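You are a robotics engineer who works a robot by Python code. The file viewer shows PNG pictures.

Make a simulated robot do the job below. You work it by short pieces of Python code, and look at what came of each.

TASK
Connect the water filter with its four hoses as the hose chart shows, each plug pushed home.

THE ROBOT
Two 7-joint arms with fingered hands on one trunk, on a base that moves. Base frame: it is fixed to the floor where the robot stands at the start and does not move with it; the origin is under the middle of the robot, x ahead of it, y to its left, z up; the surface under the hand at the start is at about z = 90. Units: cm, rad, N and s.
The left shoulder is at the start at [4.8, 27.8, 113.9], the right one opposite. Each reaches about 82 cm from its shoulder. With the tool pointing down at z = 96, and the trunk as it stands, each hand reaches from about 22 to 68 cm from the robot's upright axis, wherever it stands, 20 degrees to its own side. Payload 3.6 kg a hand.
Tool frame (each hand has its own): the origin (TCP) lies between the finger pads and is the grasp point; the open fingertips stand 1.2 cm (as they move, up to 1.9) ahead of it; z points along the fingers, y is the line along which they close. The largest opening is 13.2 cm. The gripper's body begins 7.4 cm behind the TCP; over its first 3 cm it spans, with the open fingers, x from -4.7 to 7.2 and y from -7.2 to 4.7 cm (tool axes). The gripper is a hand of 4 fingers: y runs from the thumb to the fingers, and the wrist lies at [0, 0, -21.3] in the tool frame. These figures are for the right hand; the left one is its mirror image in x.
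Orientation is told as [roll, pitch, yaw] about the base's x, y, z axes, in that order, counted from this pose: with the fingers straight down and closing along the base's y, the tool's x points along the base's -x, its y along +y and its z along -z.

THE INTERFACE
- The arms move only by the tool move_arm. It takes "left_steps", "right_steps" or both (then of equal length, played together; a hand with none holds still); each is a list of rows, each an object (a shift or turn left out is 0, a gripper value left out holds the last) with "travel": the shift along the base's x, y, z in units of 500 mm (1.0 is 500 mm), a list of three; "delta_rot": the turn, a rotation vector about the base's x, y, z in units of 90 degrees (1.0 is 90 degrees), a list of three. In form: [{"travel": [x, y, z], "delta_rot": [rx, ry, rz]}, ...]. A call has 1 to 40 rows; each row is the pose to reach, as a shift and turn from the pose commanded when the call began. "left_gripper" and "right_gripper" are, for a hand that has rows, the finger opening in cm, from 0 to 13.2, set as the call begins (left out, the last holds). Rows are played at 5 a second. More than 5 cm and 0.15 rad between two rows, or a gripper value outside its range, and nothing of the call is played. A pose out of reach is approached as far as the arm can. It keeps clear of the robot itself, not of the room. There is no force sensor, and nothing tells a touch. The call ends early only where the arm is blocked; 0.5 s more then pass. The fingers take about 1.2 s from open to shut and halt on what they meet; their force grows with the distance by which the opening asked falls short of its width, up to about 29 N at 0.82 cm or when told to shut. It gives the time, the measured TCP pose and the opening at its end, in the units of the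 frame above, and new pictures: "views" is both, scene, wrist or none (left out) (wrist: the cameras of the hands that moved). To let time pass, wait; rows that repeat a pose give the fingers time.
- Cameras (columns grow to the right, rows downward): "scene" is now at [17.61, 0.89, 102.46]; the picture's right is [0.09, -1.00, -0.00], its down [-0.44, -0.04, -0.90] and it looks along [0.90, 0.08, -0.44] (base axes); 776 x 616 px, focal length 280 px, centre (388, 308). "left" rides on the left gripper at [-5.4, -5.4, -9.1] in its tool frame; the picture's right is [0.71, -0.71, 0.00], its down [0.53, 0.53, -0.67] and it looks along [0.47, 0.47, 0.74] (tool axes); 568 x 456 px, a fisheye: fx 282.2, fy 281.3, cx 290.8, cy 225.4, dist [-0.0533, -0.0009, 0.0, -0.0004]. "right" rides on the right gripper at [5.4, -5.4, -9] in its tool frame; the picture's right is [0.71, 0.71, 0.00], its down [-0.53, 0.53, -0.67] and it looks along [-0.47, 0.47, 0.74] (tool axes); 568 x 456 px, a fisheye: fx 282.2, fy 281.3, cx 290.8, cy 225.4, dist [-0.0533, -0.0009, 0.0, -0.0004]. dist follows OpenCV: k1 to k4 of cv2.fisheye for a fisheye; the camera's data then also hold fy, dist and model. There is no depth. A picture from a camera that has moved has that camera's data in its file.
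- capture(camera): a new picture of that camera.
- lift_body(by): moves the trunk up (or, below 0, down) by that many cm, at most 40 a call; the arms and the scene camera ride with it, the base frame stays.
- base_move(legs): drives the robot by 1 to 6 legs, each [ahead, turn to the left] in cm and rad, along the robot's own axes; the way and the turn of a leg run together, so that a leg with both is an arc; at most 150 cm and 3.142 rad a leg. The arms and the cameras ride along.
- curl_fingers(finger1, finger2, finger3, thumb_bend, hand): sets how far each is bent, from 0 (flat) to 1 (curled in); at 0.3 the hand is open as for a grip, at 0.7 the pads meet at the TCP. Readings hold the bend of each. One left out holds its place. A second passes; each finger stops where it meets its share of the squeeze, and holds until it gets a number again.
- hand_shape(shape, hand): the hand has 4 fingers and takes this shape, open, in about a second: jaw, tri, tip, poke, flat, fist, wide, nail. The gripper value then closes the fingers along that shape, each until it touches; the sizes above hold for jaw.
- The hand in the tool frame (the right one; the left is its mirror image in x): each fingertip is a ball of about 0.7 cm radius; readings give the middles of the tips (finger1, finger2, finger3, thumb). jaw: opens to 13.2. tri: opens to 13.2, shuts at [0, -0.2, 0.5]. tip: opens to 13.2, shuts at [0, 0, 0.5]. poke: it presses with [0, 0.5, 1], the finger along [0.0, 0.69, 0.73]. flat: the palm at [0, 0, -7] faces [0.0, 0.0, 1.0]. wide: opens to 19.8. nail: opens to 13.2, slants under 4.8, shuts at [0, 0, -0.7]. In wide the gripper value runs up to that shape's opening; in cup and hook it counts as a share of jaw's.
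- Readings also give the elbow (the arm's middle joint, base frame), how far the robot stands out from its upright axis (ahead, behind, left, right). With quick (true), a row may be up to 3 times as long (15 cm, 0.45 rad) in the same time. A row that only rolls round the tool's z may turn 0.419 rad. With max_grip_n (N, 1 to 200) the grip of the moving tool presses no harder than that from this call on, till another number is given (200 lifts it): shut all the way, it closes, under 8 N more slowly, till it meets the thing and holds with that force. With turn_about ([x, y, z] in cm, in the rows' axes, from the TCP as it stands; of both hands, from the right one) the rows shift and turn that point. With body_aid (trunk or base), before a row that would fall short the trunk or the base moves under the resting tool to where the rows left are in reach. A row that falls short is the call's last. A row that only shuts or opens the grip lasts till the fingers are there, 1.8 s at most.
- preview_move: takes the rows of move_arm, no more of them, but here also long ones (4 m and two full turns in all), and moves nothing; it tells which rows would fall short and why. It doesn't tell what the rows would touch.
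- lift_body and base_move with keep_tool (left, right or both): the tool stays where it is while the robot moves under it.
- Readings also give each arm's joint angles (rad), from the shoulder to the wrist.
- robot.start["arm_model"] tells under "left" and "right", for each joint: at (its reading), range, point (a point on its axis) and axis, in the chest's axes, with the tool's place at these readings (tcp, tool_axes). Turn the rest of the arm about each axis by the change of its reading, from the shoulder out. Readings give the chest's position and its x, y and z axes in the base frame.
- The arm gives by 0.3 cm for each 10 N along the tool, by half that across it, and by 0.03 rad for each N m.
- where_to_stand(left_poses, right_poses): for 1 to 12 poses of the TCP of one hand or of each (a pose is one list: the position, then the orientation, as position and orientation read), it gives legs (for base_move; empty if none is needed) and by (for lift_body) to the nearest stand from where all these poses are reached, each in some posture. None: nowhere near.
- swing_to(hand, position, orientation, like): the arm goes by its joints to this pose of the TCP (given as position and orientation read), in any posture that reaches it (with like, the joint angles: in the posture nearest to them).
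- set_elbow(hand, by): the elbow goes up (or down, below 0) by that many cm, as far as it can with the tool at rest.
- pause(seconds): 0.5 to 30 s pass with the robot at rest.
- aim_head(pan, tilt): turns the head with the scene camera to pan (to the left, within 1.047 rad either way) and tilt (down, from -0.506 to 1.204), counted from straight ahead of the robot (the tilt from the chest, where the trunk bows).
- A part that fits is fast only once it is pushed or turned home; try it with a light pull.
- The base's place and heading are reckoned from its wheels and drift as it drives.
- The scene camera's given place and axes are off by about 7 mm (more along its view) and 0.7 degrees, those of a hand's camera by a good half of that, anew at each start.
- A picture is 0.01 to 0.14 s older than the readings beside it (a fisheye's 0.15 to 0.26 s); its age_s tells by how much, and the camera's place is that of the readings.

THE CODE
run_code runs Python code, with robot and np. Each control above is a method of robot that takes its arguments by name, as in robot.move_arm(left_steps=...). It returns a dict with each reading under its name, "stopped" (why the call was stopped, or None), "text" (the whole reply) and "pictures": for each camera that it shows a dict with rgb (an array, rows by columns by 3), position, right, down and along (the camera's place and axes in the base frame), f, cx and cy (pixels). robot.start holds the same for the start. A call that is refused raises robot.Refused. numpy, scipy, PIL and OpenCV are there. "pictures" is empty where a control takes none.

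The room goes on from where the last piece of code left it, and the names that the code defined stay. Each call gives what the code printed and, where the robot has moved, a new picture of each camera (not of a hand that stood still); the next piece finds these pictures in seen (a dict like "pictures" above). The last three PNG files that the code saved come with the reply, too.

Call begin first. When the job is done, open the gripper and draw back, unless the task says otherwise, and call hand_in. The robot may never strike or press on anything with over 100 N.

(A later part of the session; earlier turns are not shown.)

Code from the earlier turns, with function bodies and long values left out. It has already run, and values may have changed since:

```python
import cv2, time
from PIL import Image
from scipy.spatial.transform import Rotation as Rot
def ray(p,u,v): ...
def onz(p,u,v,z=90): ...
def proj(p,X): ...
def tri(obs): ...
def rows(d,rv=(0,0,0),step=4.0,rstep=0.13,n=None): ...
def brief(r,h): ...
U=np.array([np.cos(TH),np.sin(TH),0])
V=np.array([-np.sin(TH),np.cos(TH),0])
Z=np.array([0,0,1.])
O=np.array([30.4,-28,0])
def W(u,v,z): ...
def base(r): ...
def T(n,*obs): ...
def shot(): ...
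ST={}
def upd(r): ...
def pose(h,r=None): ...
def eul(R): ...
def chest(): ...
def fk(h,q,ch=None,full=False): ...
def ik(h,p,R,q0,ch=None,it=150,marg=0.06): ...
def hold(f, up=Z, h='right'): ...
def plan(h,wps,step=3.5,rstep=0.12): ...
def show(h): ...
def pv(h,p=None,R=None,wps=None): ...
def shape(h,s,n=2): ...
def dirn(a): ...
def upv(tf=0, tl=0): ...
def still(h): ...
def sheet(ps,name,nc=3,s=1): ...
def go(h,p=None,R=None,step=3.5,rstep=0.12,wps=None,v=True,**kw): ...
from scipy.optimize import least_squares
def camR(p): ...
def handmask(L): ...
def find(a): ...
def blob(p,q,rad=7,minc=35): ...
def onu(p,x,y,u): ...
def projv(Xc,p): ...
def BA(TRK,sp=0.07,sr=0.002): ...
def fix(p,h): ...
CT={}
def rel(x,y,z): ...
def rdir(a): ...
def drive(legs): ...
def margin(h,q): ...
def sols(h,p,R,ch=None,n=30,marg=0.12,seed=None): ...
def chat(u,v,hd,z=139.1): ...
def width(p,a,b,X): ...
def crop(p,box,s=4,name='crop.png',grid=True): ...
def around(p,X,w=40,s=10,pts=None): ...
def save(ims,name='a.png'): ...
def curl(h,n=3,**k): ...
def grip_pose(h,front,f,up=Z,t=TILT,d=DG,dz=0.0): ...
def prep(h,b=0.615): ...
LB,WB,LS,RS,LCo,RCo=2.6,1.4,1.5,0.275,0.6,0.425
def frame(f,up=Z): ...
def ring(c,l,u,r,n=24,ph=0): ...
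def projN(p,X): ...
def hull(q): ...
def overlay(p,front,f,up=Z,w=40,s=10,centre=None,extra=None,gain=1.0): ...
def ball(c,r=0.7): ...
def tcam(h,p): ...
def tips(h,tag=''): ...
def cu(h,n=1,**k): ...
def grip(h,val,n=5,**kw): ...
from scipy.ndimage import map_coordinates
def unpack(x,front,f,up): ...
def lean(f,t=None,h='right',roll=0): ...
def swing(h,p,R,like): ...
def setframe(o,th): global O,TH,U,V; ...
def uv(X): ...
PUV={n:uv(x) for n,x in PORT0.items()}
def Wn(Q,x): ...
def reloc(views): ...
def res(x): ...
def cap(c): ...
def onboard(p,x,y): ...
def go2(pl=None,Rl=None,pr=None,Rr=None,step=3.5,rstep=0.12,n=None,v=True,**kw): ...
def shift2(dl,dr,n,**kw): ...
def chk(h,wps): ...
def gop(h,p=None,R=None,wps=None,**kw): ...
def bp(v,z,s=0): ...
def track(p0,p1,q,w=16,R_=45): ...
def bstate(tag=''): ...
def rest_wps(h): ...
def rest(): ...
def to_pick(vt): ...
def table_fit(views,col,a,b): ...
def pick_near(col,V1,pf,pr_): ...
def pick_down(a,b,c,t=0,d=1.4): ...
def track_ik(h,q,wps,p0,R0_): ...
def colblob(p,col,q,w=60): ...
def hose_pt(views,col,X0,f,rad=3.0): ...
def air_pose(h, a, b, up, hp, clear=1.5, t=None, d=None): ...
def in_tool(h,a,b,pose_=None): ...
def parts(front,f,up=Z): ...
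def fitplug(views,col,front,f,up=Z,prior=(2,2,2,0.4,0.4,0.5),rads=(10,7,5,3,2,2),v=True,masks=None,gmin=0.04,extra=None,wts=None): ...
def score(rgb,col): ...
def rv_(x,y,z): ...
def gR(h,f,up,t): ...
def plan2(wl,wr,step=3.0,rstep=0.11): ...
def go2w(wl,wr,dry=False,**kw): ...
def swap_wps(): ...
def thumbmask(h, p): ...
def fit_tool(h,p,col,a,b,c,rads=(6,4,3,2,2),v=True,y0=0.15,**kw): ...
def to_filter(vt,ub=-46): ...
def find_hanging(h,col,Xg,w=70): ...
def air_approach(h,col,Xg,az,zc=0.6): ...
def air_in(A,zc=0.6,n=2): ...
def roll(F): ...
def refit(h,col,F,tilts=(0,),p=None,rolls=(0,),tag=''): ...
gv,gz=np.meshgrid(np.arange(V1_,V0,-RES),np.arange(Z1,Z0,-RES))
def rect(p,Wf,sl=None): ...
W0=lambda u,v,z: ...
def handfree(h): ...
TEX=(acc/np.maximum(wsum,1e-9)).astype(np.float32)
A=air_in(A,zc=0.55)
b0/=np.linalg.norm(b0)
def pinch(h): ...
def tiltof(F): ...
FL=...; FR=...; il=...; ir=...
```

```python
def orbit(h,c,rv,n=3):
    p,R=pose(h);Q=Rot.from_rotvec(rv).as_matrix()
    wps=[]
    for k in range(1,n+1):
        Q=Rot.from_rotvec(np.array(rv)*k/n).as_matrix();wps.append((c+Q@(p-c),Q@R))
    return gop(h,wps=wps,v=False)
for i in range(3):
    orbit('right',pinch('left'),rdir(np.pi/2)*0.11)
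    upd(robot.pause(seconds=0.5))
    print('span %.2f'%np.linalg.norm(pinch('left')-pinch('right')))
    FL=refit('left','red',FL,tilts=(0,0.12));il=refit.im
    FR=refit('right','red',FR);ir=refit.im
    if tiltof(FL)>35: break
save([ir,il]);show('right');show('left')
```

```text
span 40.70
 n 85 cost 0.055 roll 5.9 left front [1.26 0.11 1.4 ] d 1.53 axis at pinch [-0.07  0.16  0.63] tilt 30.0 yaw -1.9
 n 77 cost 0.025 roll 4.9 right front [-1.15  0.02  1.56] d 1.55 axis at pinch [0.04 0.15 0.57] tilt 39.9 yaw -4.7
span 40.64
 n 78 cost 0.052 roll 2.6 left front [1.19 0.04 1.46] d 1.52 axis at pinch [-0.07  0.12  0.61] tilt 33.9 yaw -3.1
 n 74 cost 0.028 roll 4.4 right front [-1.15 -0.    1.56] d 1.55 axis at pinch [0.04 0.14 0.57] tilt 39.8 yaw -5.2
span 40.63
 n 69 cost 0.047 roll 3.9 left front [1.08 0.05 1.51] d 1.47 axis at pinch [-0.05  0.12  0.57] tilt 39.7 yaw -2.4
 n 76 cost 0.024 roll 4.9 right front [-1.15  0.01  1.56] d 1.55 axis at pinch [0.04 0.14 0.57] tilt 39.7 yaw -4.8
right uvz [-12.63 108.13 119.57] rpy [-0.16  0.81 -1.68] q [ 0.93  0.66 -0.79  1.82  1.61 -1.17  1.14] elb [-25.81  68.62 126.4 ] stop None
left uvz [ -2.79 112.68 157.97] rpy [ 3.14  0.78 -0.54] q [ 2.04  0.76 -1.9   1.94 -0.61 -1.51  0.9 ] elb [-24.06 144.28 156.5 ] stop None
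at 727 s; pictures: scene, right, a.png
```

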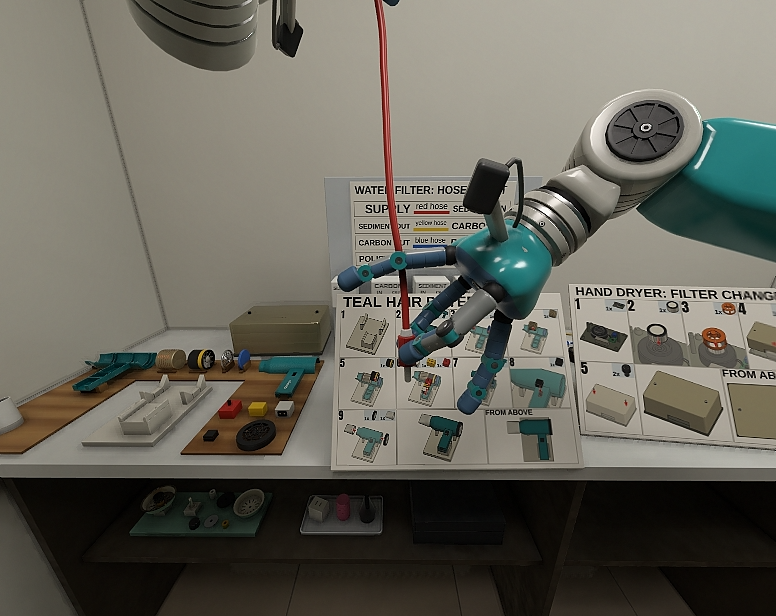

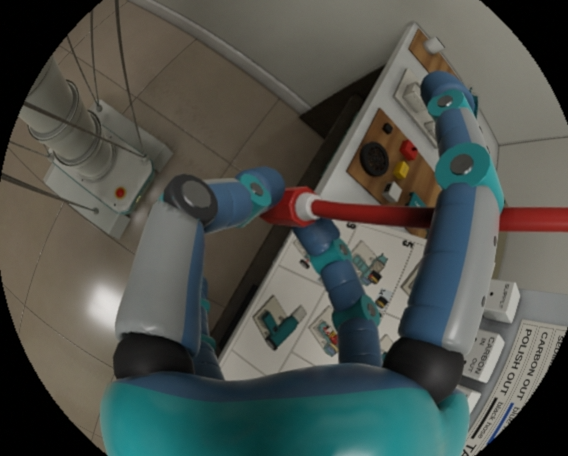

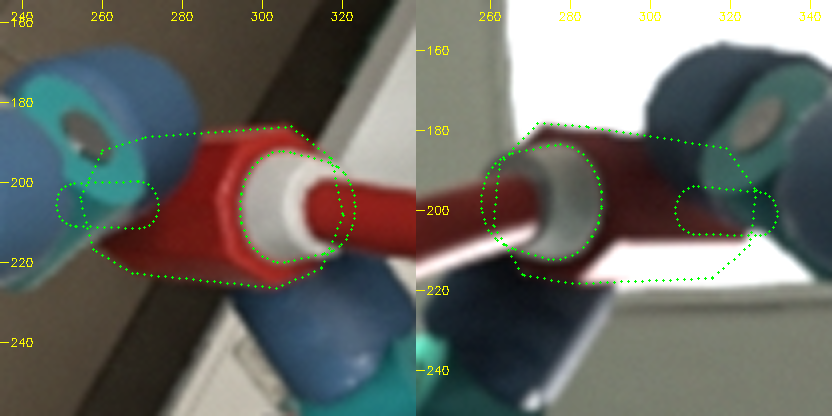

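```python
TILT=np.radians(39)
def n_(v): v=np.array(v,float);return v/np.linalg.norm(v)
wl=[(rel(51,5,155),gR('left',rv_(0.25,0.0,0.97),rv_(-1,0.2,0.2),TILT)),(rel(50,8,151),gR('left',rv_(0.6,0.15,0.78),Z,TILT)),(rel(48,12,146),gR('left',rv_(0.85,0.35,0.4),Z,TILT)),(rel(46,14,140),gR('left',rdir(0.45),Z,TILT))]
wr=[(rel(43,-3,120),gR('right',rv_(0.05,-0.2,-1),rv_(0,-1,0.2),TILT)),(rel(44,-7,123),gR('right',rv_(0.35,-0.45,-0.8),rv_(0.1,-0.85,0.5),TILT)),(rel(45,-11,131),gR('right',rv_(0.6,-0.65,-0.35),rv_(0.1,-0.4,0.9),TILT)),(rel(46,-14,140),gR('right',rdir(-0.45),Z,TILT))]
for a,b in zip(wl,wr): print(np.linalg.norm(a[0]-b[0]))
for h,w in(('left',wl),('right',wr)):
    print(h,track_ik(h,np.array(ST[h+'_joint angles']),w,*pose(h)))
go2w(wl,wr,dry=True)
```

```text
36.78314831549905
32.32645975048922
27.622454633866273
27.99999999999999
left (array([ 1.93,  0.81, -1.29,  1.93,  1.42, -1.82,  0.34]), np.float64(0.1262101160359277), np.float64(7.504044222493952e-05))
right (array([ 1.81,  0.79, -1.14,  1.95,  1.34, -1.94,  0.31]), np.float64(0.06000000000000005), np.float64(2.4934658900264837e-05))
23 every row is in reach
left fingertips at the last pose, as now bent (base frame): [[54.7, 90.8, 134.8], [61.5, 90.4, 139.7], [67.1, 92.4, 144.5], [61.2, 92.7, 139.7]]
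right fingertips at the last pose, as now bent (base frame): [[48.1, 69.1, 134.9], [53.2, 65.8, 139.5], [56.6, 60.9, 144.4], [51.6, 64.1, 139.5]]
at 731 s; pictures: scene
```

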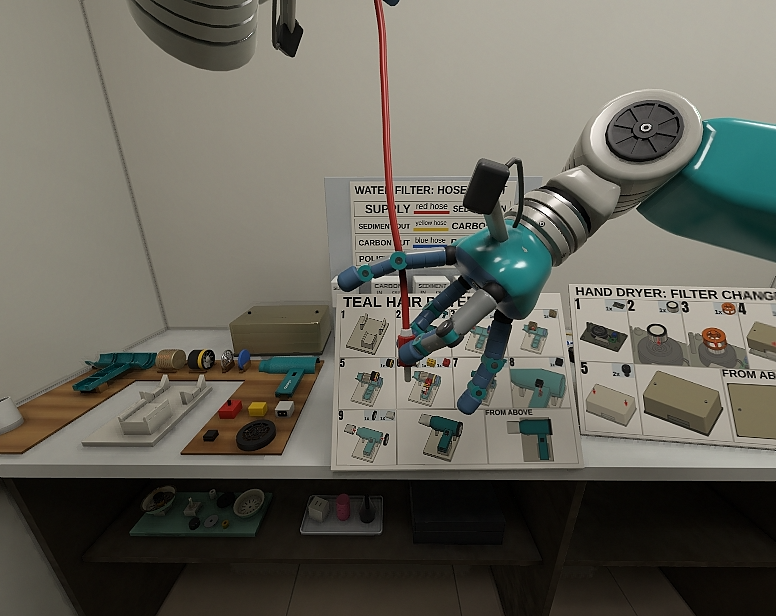

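```python
wl[2]=(rel(50,12,145),wl[2][1]);wr[2]=(rel(48,-11,129),wr[2][1])
wl[3]=(rel(52,14,136),wl[3][1]);wr[3]=(rel(52,-14,136),wr[3][1])
upd(robot.move_arm(left_steps=rows([0,0,0],n=2),right_steps=rows([0,0,0.6],n=2),left_gripper=0.5,right_gripper=0.5,max_grip_n=18))
go2w(wl,wr)
FL=refit('left','red',FL,tilts=(0,-0.15));il=refit.im
FR=refit('right','red',FR,tilts=(0,-0.15));ir=refit.im
save([il,ir])
```

```text
left uvz [ -2.58 123.35 135.96] rpy [-0.01  0.67 -2.71] q [ 1.95  0.76 -1.5   1.77  1.37 -1.61  0.25] elb [-23.72 145.18 155.17] stop None
right uvz [ -2.64  95.7  136.  ] rpy [ 0.   -0.68 -0.46] q [ 1.81  0.77 -1.32  1.79  1.26 -1.74  0.23] elb [-22.38  73.63 151.81] stop None
 n 86 cost 0.022 roll -0.1 left front [1.05 0.05 1.47] d 1.42 axis at pinch [-0.05  0.13  0.57] tilt 39.4 yaw -3.1
 n 80 cost 0.027 roll 10.1 right front [-1.18  0.02  1.42] d 1.49 axis at pinch [0.03 0.13 0.56] tilt 35.8 yaw -4.3
at 741 s; pictures: scene, right, left, a.png
```

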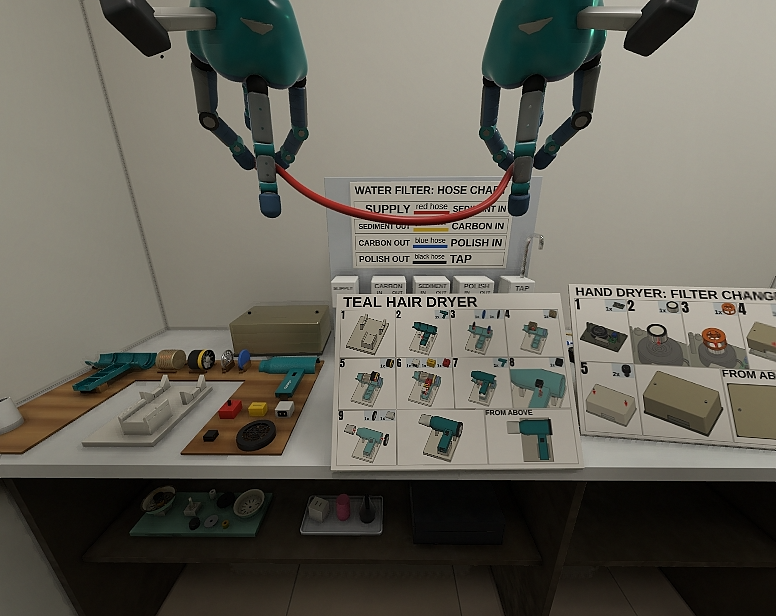

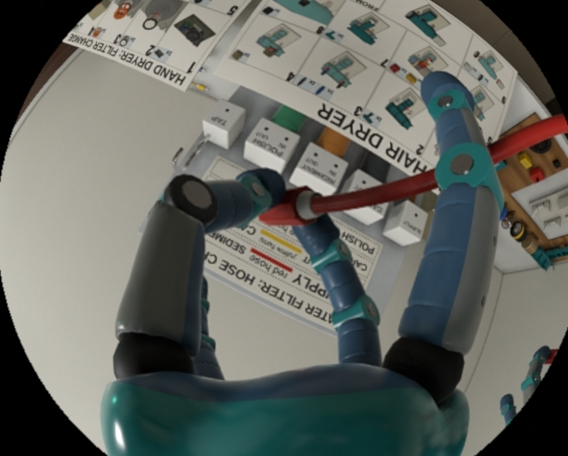

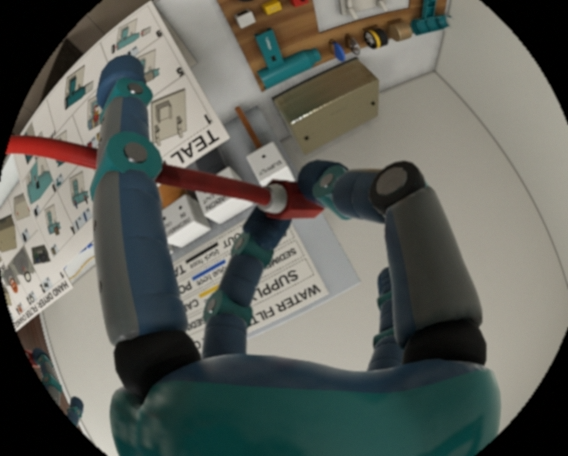

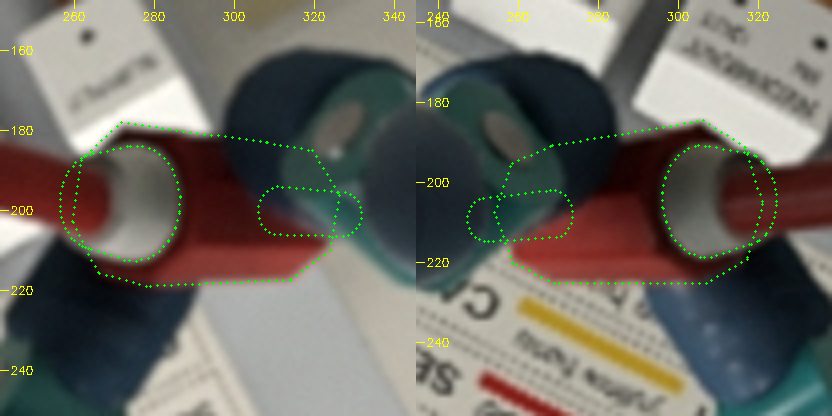

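```python
reloc([cap('right'),cap('left')]);print(base(ST),ST['stands out'])
u,v,h=base(ST)
drive([[-25.5-u,-h]])
upd(robot.aim_head(pan=0,tilt=0.4))
pr,pl=cap('right'),cap('left')
reloc([pr,pl]);print(base(ST))
FL=refit('left','red',FL,p=pl);il=refit.im
FR=refit('right','red',FR,p=pr);ir=refit.im
save([il,ir])
```

```text
reloc [107, 48] inl 52 med 0.50 shift [ 0.14 -0.46  0.  ] turn 0.0015
(np.float64(-54.915335911888164), np.float64(110.47705790170384), np.float64(-0.00808665264096009)) [58.5, 25.4, 41.1, 42.0]
base None [-25.08 110.77   0.01]
reloc [184, 49] inl 90 med 0.45 shift [0.55 0.15 0.01] turn -0.0068
(np.float64(-25.672217224842502), np.float64(110.05078362228866), np.float64(0.01270551186872032))
 n 86 cost 0.017 roll -1.7 left front [1.05 0.05 1.46] d 1.41 axis at pinch [-0.05  0.13  0.57] tilt 39.1 yaw -2.9
 n 72 cost 0.014 roll 8.0 right front [-1.17  0.03  1.38] d 1.46 axis at pinch [0.03 0.13 0.55] tilt 34.8 yaw -3.6
at 750 s; pictures: scene, right, left, a.png
```

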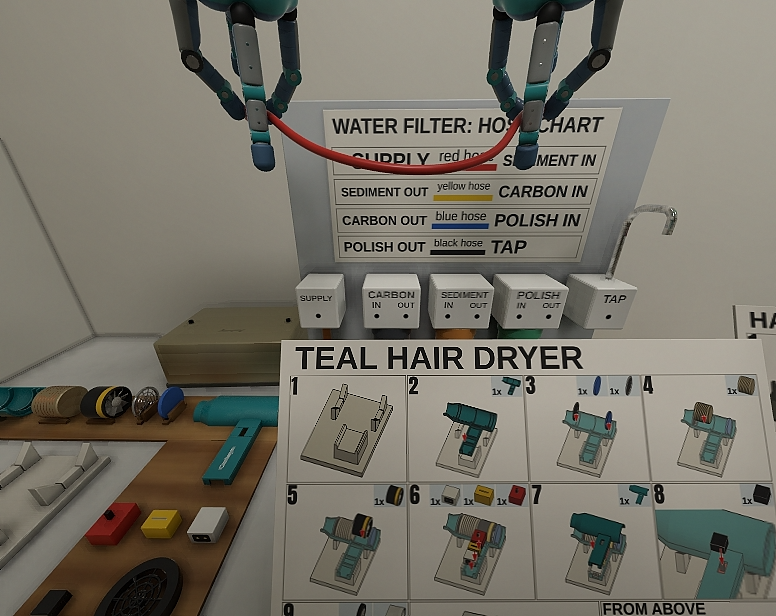

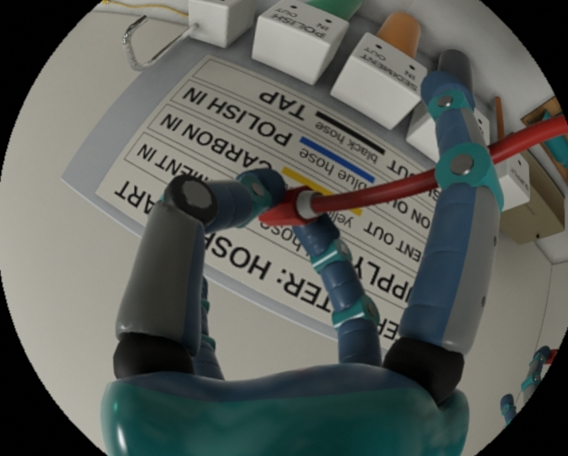

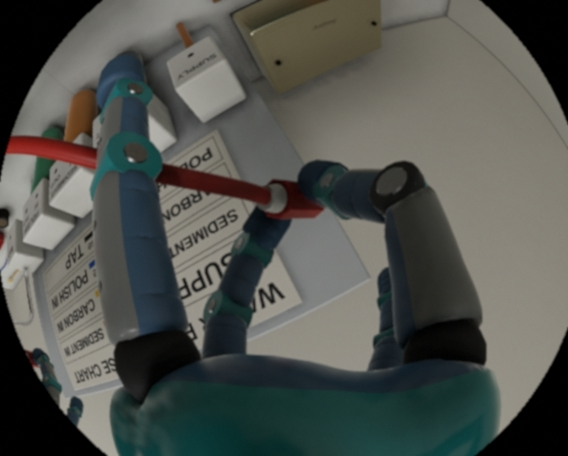

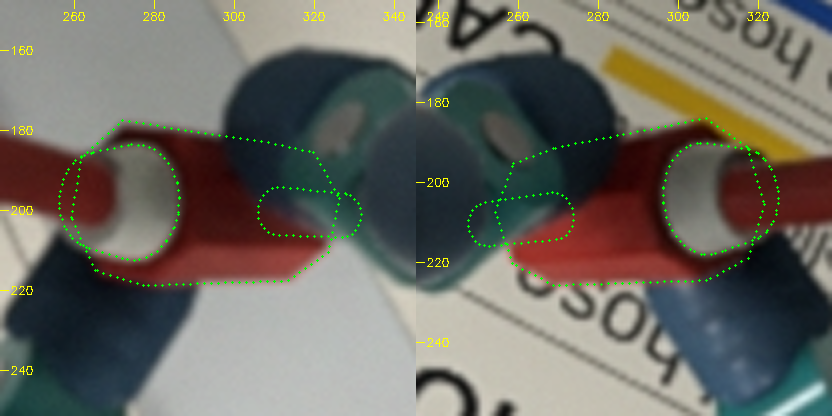

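```python
def tool_for(h,F,X,f=None,rl=0.0):
    f=U if f is None else n_(f)
    bT=n_(F[1]);yT=n_(np.array([0,1.,0])-bT*bT[1])
    y=n_(np.cross(Z,f))*(1 if h=='right' else -1);y=Rot.from_rotvec(f*rl).apply(y)
    R=np.c_[f,y,np.cross(f,y)]@np.c_[bT,yT,np.cross(bT,yT)].T
    return np.array(X)-R@F[0],R
def port(n,du=0,dv=0,dz=0): q=PUV[n];return W(34+du,q[1]+dv,q[2]+dz)
cu('left',1,finger1=0,finger3=0);cu('right',1,finger1=0,finger3=0)
wl=[tool_for('left',FL,port('sup',-4.5,2,15),dirn(0.3)),tool_for('left',FL,port('sup',-2.8,0.7,5),dirn(0.12)),tool_for('left',FL,port('sup',-2.7,0,0))]
wr=[tool_for('right',FR,port('sedIN',-4.5,-2.5,15),dirn(-0.3)),tool_for('right',FR,port('sedIN',-2.8,-0.7,5),dirn(-0.12)),tool_for('right',FR,port('sedIN',-2.7,0,0))]
go2w(wl,wr,dry=True)
go2w(wl[:2],wr[:2])
tips('left');tips('right')
```

```text
{'finger1': 0, 'finger3': 0} bend [0.17, 0.67, 0.06, 0.67] f2 [0.05 1.19 0.5 ] th [ 0.08 -0.9   0.4 ] dist 2.09 f1 [-8.41 -0.04  0.06] f3 [ 9.62  0.07 -0.82] open 6.98
{'finger1': 0, 'finger3': 0} bend [0.07, 0.67, 0.07, 0.67] f2 [0.   1.2  0.47] th [-0.01 -1.11  0.48] dist 2.31 f1 [ 9.52 -0.02 -0.91] f3 [-9.5  -0.04 -0.84] open 8.19
10 every row is in reach
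left fingertips at the last pose, as now bent (base frame): [[91.6, 80.4, 105.2], [97.6, 76.8, 110.2], [104.2, 75.5, 117.7], [98.3, 78.9, 110.2]]
right fingertips at the last pose, as now bent (base frame): [[82.7, 60.3, 105.8], [91.5, 59.2, 110.1], [98.1, 56.2, 117.1], [90.9, 57.0, 110.1]]
left uvz [ 29.69 122.68 115.64] rpy [0.   0.68 3.21] q [ 1.59  0.7  -1.7   1.8   0.88 -1.18  0.17] elb [  8.23 147.2  143.9 ] stop None
right uvz [ 29.43 100.71 115.5 ] rpy [-0.   -0.61 -0.06] q [ 1.49  0.64 -1.51  1.74  0.92 -1.3   0.05] elb [  9.13  74.54 140.65] stop None
 bend [0.16, 0.67, 0.0, 0.67] f2 [0.05 1.19 0.5 ] th [ 0.08 -0.9   0.4 ] dist 2.09 f1 [-8.48  0.   -0.08] f3 [ 9.95  0.   -1.18] open 7.11
 bend [0.05, 0.67, 0.01, 0.67] f2 [0.   1.2  0.47] th [-0.01 -1.11  0.48] dist 2.31 f1 [ 9.71  0.04 -1.01] f3 [-9.81  0.01 -1.1 ] open 8.33
at 758 s; pictures: scene, right, left
```

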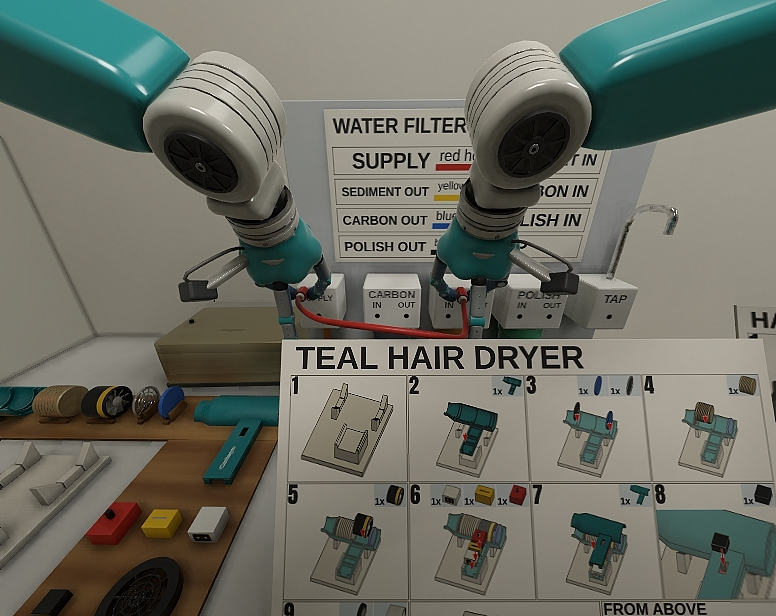

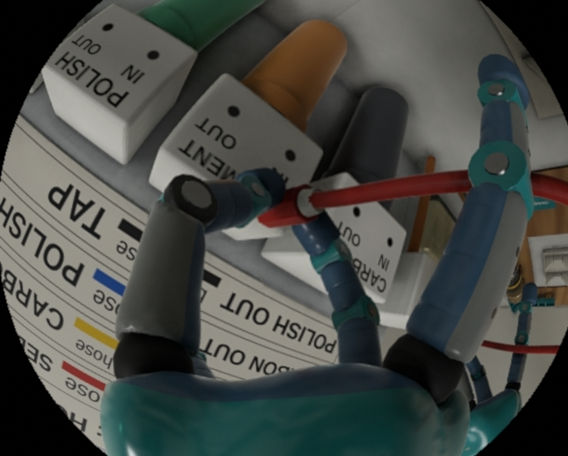

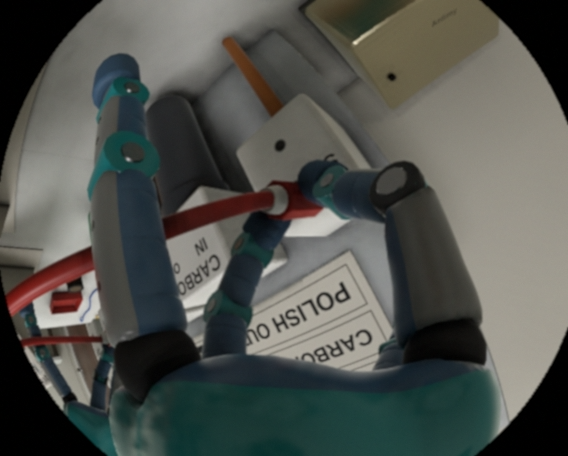

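```python
Wf=lambda u,v,z: O+u*U+v*V+z*Z
print(TEX.shape,TEX.dtype,TEX.min(),TEX.max(),gv.shape,gz.shape)
T32=np.nan_to_num(TEX).astype(np.float32)
_t=cv2.GaussianBlur(T32,(0,0),1.5);ev=cv2.cornerMinEigenVal(_t,21,3)
PH=13
cand=[]
thr=0.08*ev[20:-20].max()
for i in range(PH+8,TEX.shape[0]-PH-8,8):
    for j in range(PH+25,TEX.shape[1]-PH-25,8):
        if ev[i,j]>thr and 108.9<gz[i,j]<113.8: cand.append((i,j))
cand=np.array(cand);print(len(cand))
vis=cv2.cvtColor(np.clip((T32-T32.min())/(T32.max()-T32.min())*255,0,255).astype(np.uint8),cv2.COLOR_GRAY2RGB)
for i,j in cand: cv2.circle(vis,(j,i),1,(255,0,0),-1)
Image.fromarray(vis).save('a.png')
def moved(p,x):
    q=dict(p);q['position']=p['position']+x[:3];R=Rot.from_rotvec(x[3:6]).as_matrix()@camR(p);q['right'],q['down'],q['along']=R.T;return q
def facepose(p,vc,span=14,x0=None,Rs=(14,5),v=True,srot=0.004):
    x=np.zeros(6) if x0 is None else np.array(x0,float)
    js=np.nonzero(abs(gv[0]-vc)<span)[0];j0,j1=js.min(),js.max();sl=(slice(None),slice(j0,j1+1))
    for R_ in Rs:
        pm=moved(p,x);im,q,X=rect(pm,Wf,sl);X=X.reshape(*im.shape,3);ob=[]
        for i,j in cand:
            jj=j-j0
            if jj-PH-R_<0 or jj+PH+R_>=im.shape[1] or i-PH-R_<0 or i+PH+R_>=im.shape[0]: continue
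            c=q[i,jj]
            if not(5<c[0]<p['rgb'].shape[1]-5 and 5<c[1]<p['rgb'].shape[0]-5): continue
            m=cv2.matchTemplate(im[i-PH-R_:i+PH+R_+1,jj-PH-R_:jj+PH+R_+1],T32[i-PH:i+PH+1,j-PH:j+PH+1],cv2.TM_CCOEFF_NORMED)
            a,b=np.unravel_index(m.argmax(),m.shape)
            if m[a,b]<0.8 or min(a,b)==0 or max(a,b)==2*R_: continue
            sub=lambda a,b,c:0.5*(a-c)/(a-2*b+c-1e-9)
            di,dj=a-R_+sub(*m[a-1:a+2,b]),b-R_+sub(*m[a,b-1:b+2])
            px=[map_coordinates(q[...,k],[[i+di],[jj+dj]],order=1)[0] for k in(0,1)]
            ob.append((*X[i,jj],*px))
        ob=np.array(ob).reshape(-1,5)
        if len(ob)<6: print('facepose: few',len(ob));return None
        res=lambda x:np.r_[(projN(moved(p,x),ob[:,:3])-ob[:,3:]).ravel()*0.6,x[:3]/1.0,x[3:]/srot]
        for fs in (3,0.4): x=least_squares(res,x,loss='cauchy',f_scale=fs).x
    e=np.linalg.norm(projN(moved(p,x),ob[:,:3])-ob[:,3:],axis=1);facepose.ob=ob[e<1.2]
    if v: print('face n',len(ob),'inl',(e<1.2).sum(),'med %.2f'%np.median(e),'shift uvz',np.round([x[:3]@U,x[:3]@V,x[2]],3).tolist(),'rot',np.round([x[3:]@U,x[3:]@V,x[5]],4).tolist())
    return x
pl,pr=cap('left'),cap('right')
xl=facepose(pl,118);xr=facepose(pr,100)
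for h,p,x,ns in(('left',pl,xl,['sup']),('right',pr,xr,['sedIN','sedOUT','polIN','polOUT','carOUT','carIN'])):
    for n in ns:
        q=proj(p,port(n));b=blob(p,q)
        print(h,n,q,b,None if x is None else proj(moved(p,x),port(n)))
```

```text
(183, 1350) float32 0.12903926 1.269128 (183, 1350) (183, 1350)
403
face n 68 inl 68 med 0.16 shift uvz [-0.09, 0.054, -0.028] rot [-0.0001, 0.0001, 0.0003]
face n 164 inl 162 med 0.21 shift uvz [0.009, 0.127, -0.001] rot [-0.0011, -0.0004, 0.0012]
left sup [279.21 143.82] [279.35 145.38] [279.51 145.11]
right sedIN [293.2  156.63] [291.64 155.51] [291.69 155.35]
right sedOUT [236.63 112.61] [234.95 111.32] [235.03 111.2 ]
right polIN [155.48  56.22] [154.25  55.  ] [154.15  54.97]
right polOUT [109.36  28.18] [108.56  27.04] [108.39  27.14]
right carOUT [358.86 212.4 ] [357.53 211.5 ] [357.69 211.5 ]
right carIN [392.14 242.42] [390.7  241.75] [391.2  241.78]
at 762 s; pictures: a.png
```

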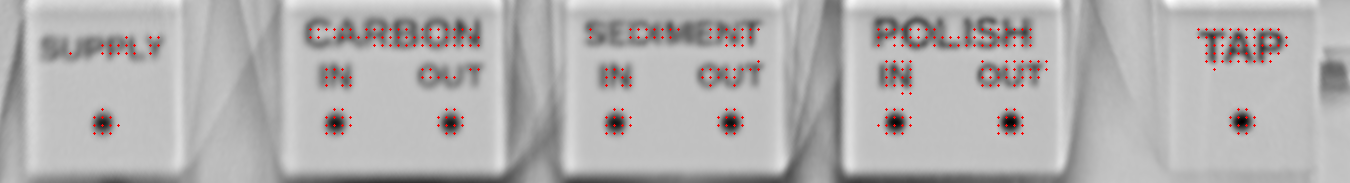

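```python
FF={'left':FL,'right':FR};XC={'left':xl,'right':xr};COL='red'
def camat(h,p,R):
    q=dict(CT[h]);q['position']=p+R@CT[h]['position']
    for k in('right','down','along'): q[k]=R@CT[h][k]
    return q
def meas(h,n,p=None,tilts=(0,)):
    p=cap(h) if p is None else p
    F=FF[h]=refit(h,COL,FF[h],p=p,tilts=tilts,tag='  ')
    x=facepose(p,PUV[n][1],x0=XC[h])
    if x is None: x=XC[h]
    XC[h]=x;pm=moved(p,x);R=camR(pm)@camR(CT[h]).T;t=pm['position']-R@CT[h]['position']
    a,b,c=t+R@F[0],R@F[1],R@F[2];tip=uv(a+LS*b)-[34,PUV[n][1],PUV[n][2]]
    print('=>',h,n,'stem tip du,dv,dz',tip.round(3).tolist(),'yaw %.1f pitch %.1f'%(np.degrees(np.arcsin(b@V)),np.degrees(np.arcsin(b[2]))),'clock',ST['clock'])
    meas.pm=pm;return a,b,c,tip
for args in [(-2.8,-0.7,5,-0.12),(-2.8,0,0,0),(-4,0,0,0.2),(-4,0,3,0.3),(-4,0,-2,0.3),(-5,0,0,0.4),(-3,0,2,0.45)]:
    p_,R_=tool_for('right',FR,port('sedIN',*args[:3]),dirn(args[3]))
    print(args,projN(camat('right',p_,R_),[port('sup',-1.2),port('sup',-4)]).round(0).tolist())
```

```text
(-2.8, -0.7, 5, -0.12) [[444.0, 284.0], [467.0, 285.0]]
(-2.8, 0, 0, 0) [[407.0, 325.0], [431.0, 329.0]]
(-4, 0, 0, 0.2) [[362.0, 314.0], [385.0, 320.0]]
(-4, 0, 3, 0.3) [[355.0, 284.0], [377.0, 290.0]]
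(-4, 0, -2, 0.3) [[339.0, 325.0], [362.0, 332.0]]
(-5, 0, 0, 0.4) [[321.0, 301.0], [343.0, 308.0]]
(-3, 0, 2, 0.45) [[334.0, 287.0], [357.0, 294.0]]
at 762 s; pictures: none, as the robot has not moved
```

```python
def corr(h): return -XC[h][:3]
pl_,Rl_=tool_for('left',FF['left'],port('sup',-2.5,0,0)+corr('left'))
pr_,Rr_=tool_for('right',FF['right'],port('sedIN',-3.2,0,3.5),dirn(0.1))
go2w([(pl_,Rl_)],[(pr_,Rr_)],step=1.5)
upd(robot.pause(seconds=0.5))
a,b,c,tip=meas('left','sup');il=refit.im
pr=cap('right');XC['right']=facepose(pr,101,x0=XC['right']);prm=moved(pr,XC['right'])
s_=cap('scene')
save([cv2.resize(il,(480,480)),overlay(prm,a,b,c,w=30,s=8,gain=1.3),overlay(s_,a,b,c,w=24,s=10)])
```

```text
left uvz [ 29.64 121.84 110.43] rpy [-0.    0.68  3.09] q [ 1.5   0.67 -1.74  1.76  0.74 -1.06  0.14] elb [  8.44 147.04 140.58] stop None
right uvz [ 29.06 100.93 113.98] rpy [ 0.   -0.61  0.16] q [ 1.45  0.7  -1.53  1.78  0.88 -1.13 -0.12] elb [  8.56  72.83 139.81] stop None
   n 85 cost 0.019 roll 0.3 left front [1.02 0.05 1.5 ] d 1.42 axis at pinch [-0.05  0.13  0.56] tilt 41.3 yaw -3.1
face n 20 inl 20 med 0.21 shift uvz [-0.141, -0.033, -0.052] rot [0.0008, 0.0, -0.0001]
=> left sup stem tip du,dv,dz [-1.206, -0.083, -0.041] yaw 0.3 pitch -2.3 clock 767.5
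face n 92 inl 91 med 0.21 shift uvz [0.054, -0.031, -0.023] rot [-0.0002, -0.0001, -0.0007]
at 768 s; pictures: scene, right, left, a.png
```

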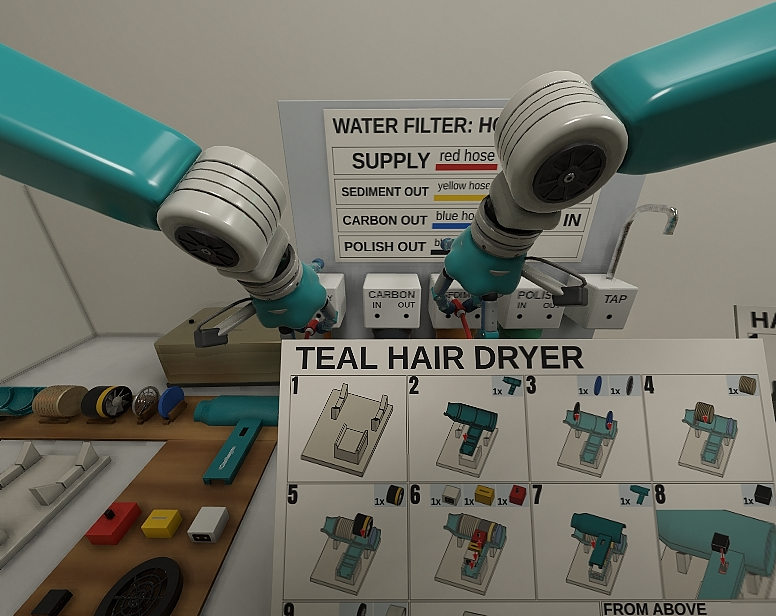

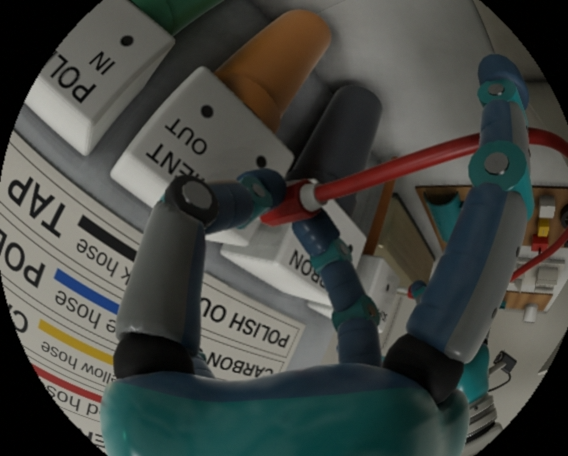

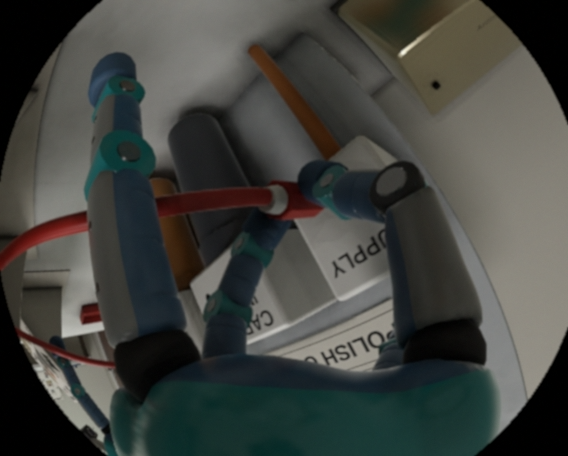

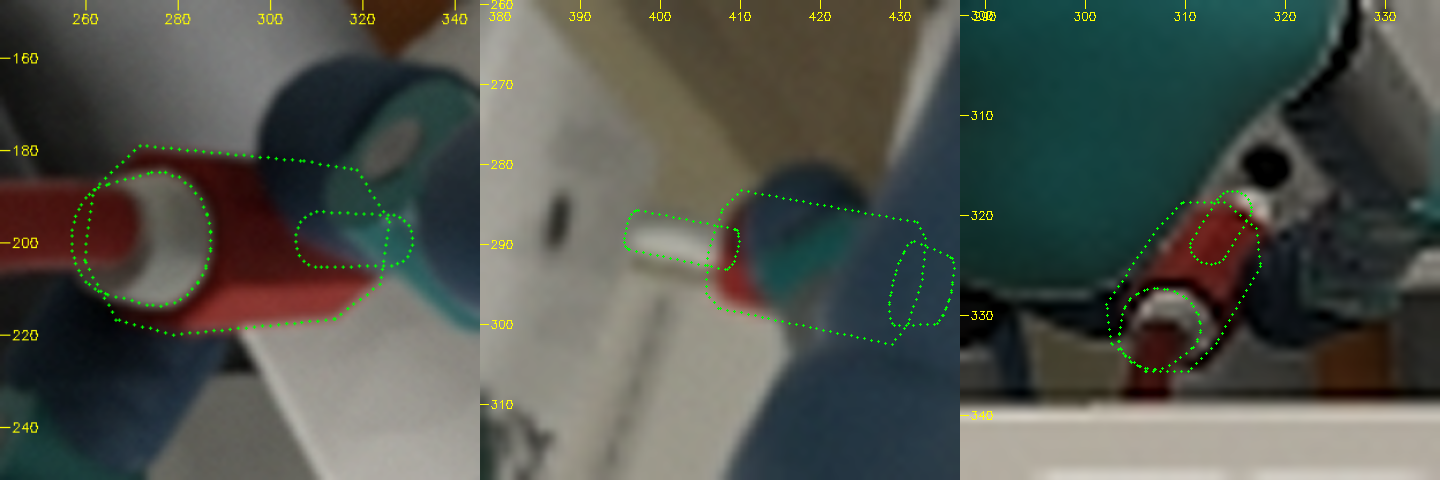

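```python
other=lambda h:'right' if h=='left' else 'left'
def aimcam(p,n):
    # turn the camera so that the port projects on its seen hole
    q=proj(p,port(n));b=blob(p,q,rad=3,minc=20)
    if b is None or np.linalg.norm(b-q)>3: print('hole not seen',q,b);return p
    d0=ray(p,*b)[1];d1=n_(port(n)-p['position']);print('hole off',(b-q).round(2));return moved(p,np.r_[0,0,0,np.cross(d0,d1)])
def views(h,n,du,abc=None,im0=None,name='a.png'):
    o=other(h);po=cap(o);x=facepose(po,uv(pose(o)[0])[1],x0=XC[o],v=False)
    if x is not None: XC[o]=x
    po=aimcam(moved(po,XC[o]),n);s_=cap('scene');s_=aimcam(moved(s_,XC.get('scene',np.zeros(6))),n)
    ex=[parts(port(n,du-LS),U)[1]]
    a,b,c=abc
    ims=[overlay(po,a,b,c,w=20,s=12,gain=1.3,centre=port(n,-0.8),extra=ex),overlay(s_,a,b,c,w=15,s=16,centre=port(n,-0.8),extra=ex,gain=1.2)]
    raw=[around(po,port(n,-0.8),20,12),around(s_,port(n,-0.8),15,16)]
    top=np.hstack(ims+[cv2.resize(im0,(480,480))]);bot=np.hstack(raw+[around(cap(h),np.array([300 if h=='left' else 285,205]),60,4)])
    Image.fromarray(np.vstack([top,bot])).save(name);views.p=(po,s_)
def nudge(h,abc,n,du,dv=0,dz=0,rot=True,nrows=2):
    a,b,c=abc;tip=a+LS*b;p,R=pose(h)
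    Q=Rot.from_rotvec(np.cross(b,U)*(1 if rot else 0)).as_matrix();tipn=tip-XC[h][:3]
    p2=tipn+Q@(p-tipn)+(port(n,du,dv,dz)-tip)
    upd(robot.move_arm(**{h+'_steps':rows(p2-p,Rot.from_matrix(Q).as_rotvec(),n=nrows)}))
s_=cap('scene');XC['scene']=facepose(s_,95,span=22,Rs=(14,6))
nudge('left',(a,b,c),'sup',-0.5,nrows=3);upd(robot.pause(seconds=0.5))
a,b,c,tip=meas('left','sup');views('left','sup',tip[0],(a,b,c),refit.im)
```

```text
face n 218 inl 218 med 0.11 shift uvz [-0.159, -0.055, 0.015] rot [-0.001, 0.0002, 0.0075]
   n 84 cost 0.014 roll 0.4 left front [1.02 0.04 1.5 ] d 1.43 axis at pinch [-0.05  0.13  0.56] tilt 41.4 yaw -3.3
face n 18 inl 18 med 0.29 shift uvz [-0.083, -0.042, -0.11] rot [0.001, 0.0001, -0.0]
=> left sup stem tip du,dv,dz [-0.439, 0.027, -0.067] yaw -0.1 pitch 0.1 clock 769.0
hole not seen [387.24 287.22] None
hole off [ 0.33 -0.11]
at 769 s; pictures: scene, left, a.png
```

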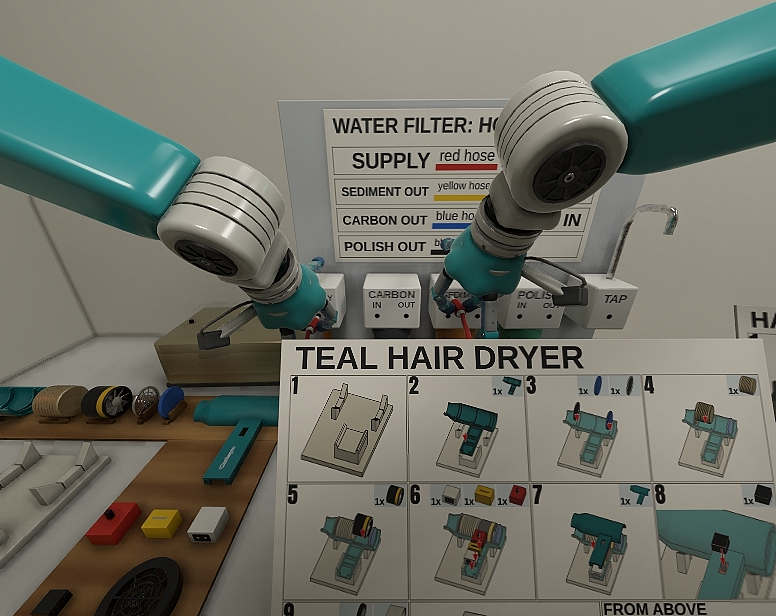

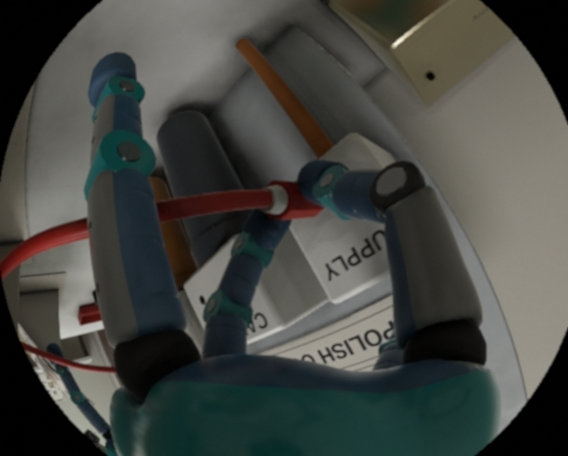

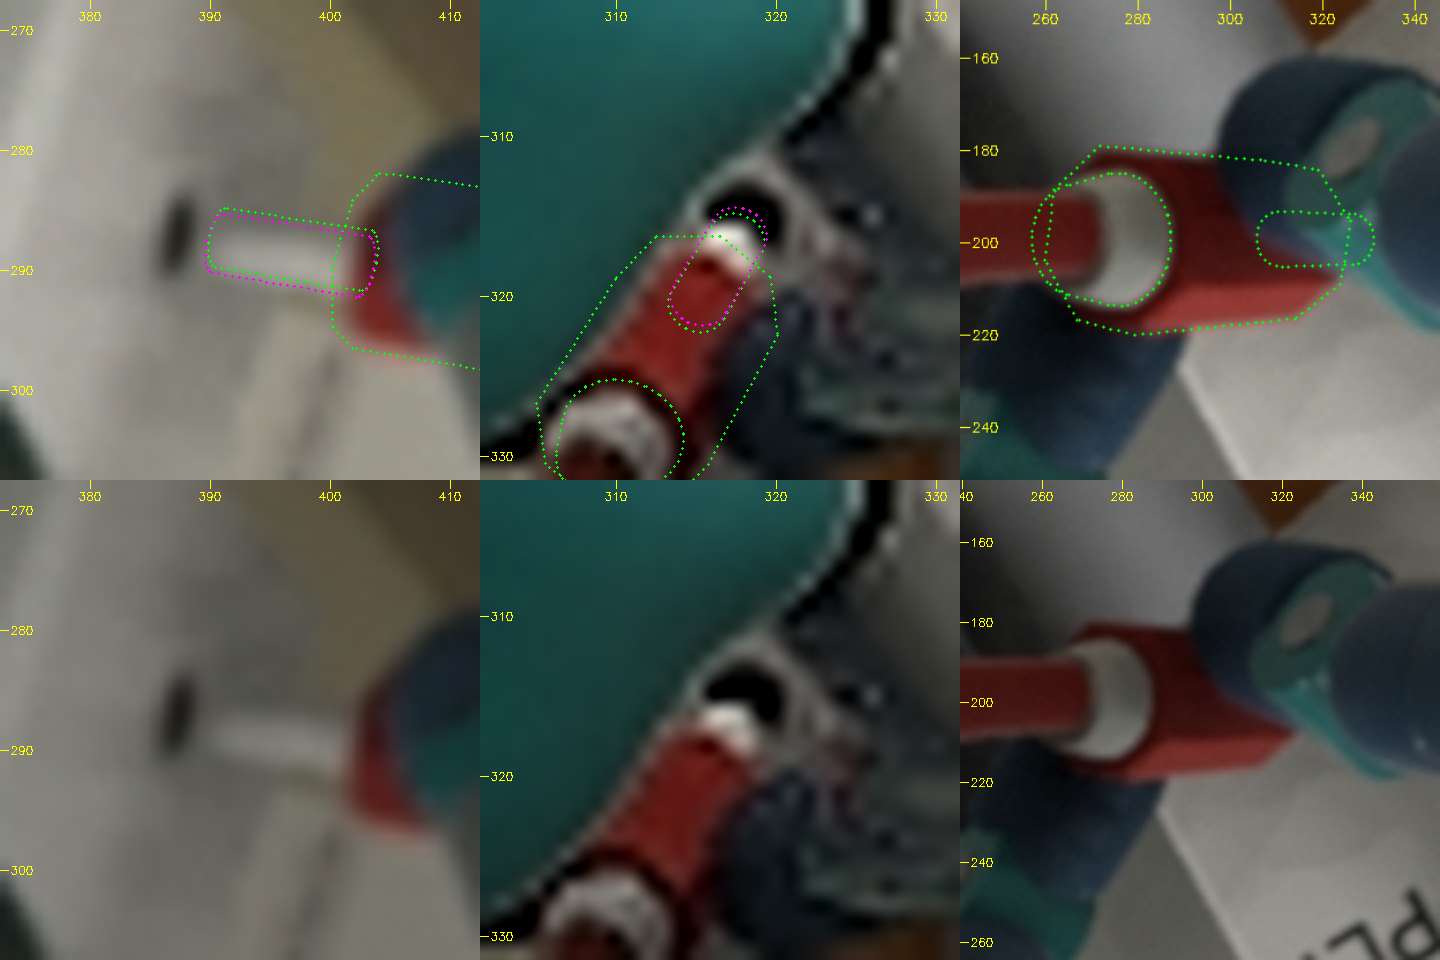

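```python
def aimcam(p,n): return p
def push(h,d,dv=0,dz=0,n=2):
    p0=pose(h)[0];upd(robot.move_arm(**{h+'_steps':rows(d*U+dv*V+dz*Z,n=n)}));upd(robot.pause(seconds=0.5))
    print('moved',(uv(pose(h)[0])-uv(p0)).round(3).tolist(),'f2',ST[h+'_fingertips'][1],'th',ST[h+'_fingertips'][3],ST['stopped'])
push('left',0.35,-0.06,0.03)
a,b,c,tip=meas('left','sup')
push('left',0.4)
a,b,c,tip=meas('left','sup');views('left','sup',tip[0],(a,b,c),refit.im)
```

```text
moved [0.572, 0.117, -0.08] f2 [0.05, 1.19, 0.5] th [0.08, -0.9, 0.4] None
   n 83 cost 0.013 roll 0.2 left front [1.02 0.04 1.5 ] d 1.42 axis at pinch [-0.05  0.13  0.56] tilt 41.4 yaw -3.4
face n 18 inl 15 med 0.36 shift uvz [-0.132, 0.089, -0.098] rot [0.0008, -0.0, -0.0001]
=> left sup stem tip du,dv,dz [-0.042, 0.045, -0.064] yaw 0.0 pitch 0.0 clock 770.3
moved [0.335, -0.089, -0.02] f2 [0.05, 1.19, 0.5] th [0.08, -0.9, 0.4] None
   n 82 cost 0.019 roll -1.2 left front [1.04 0.04 1.47] d 1.42 axis at pinch [-0.04  0.12  0.56] tilt 39.9 yaw -3.4
face n 13 inl 13 med 0.29 shift uvz [-0.006, -0.063, -0.139] rot [0.0005, -0.0, -0.0001]
=> left sup stem tip du,dv,dz [0.326, -0.049, -0.011] yaw 0.0 pitch 1.6 clock 771.6
at 773 s; pictures: scene, left, a.png
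```

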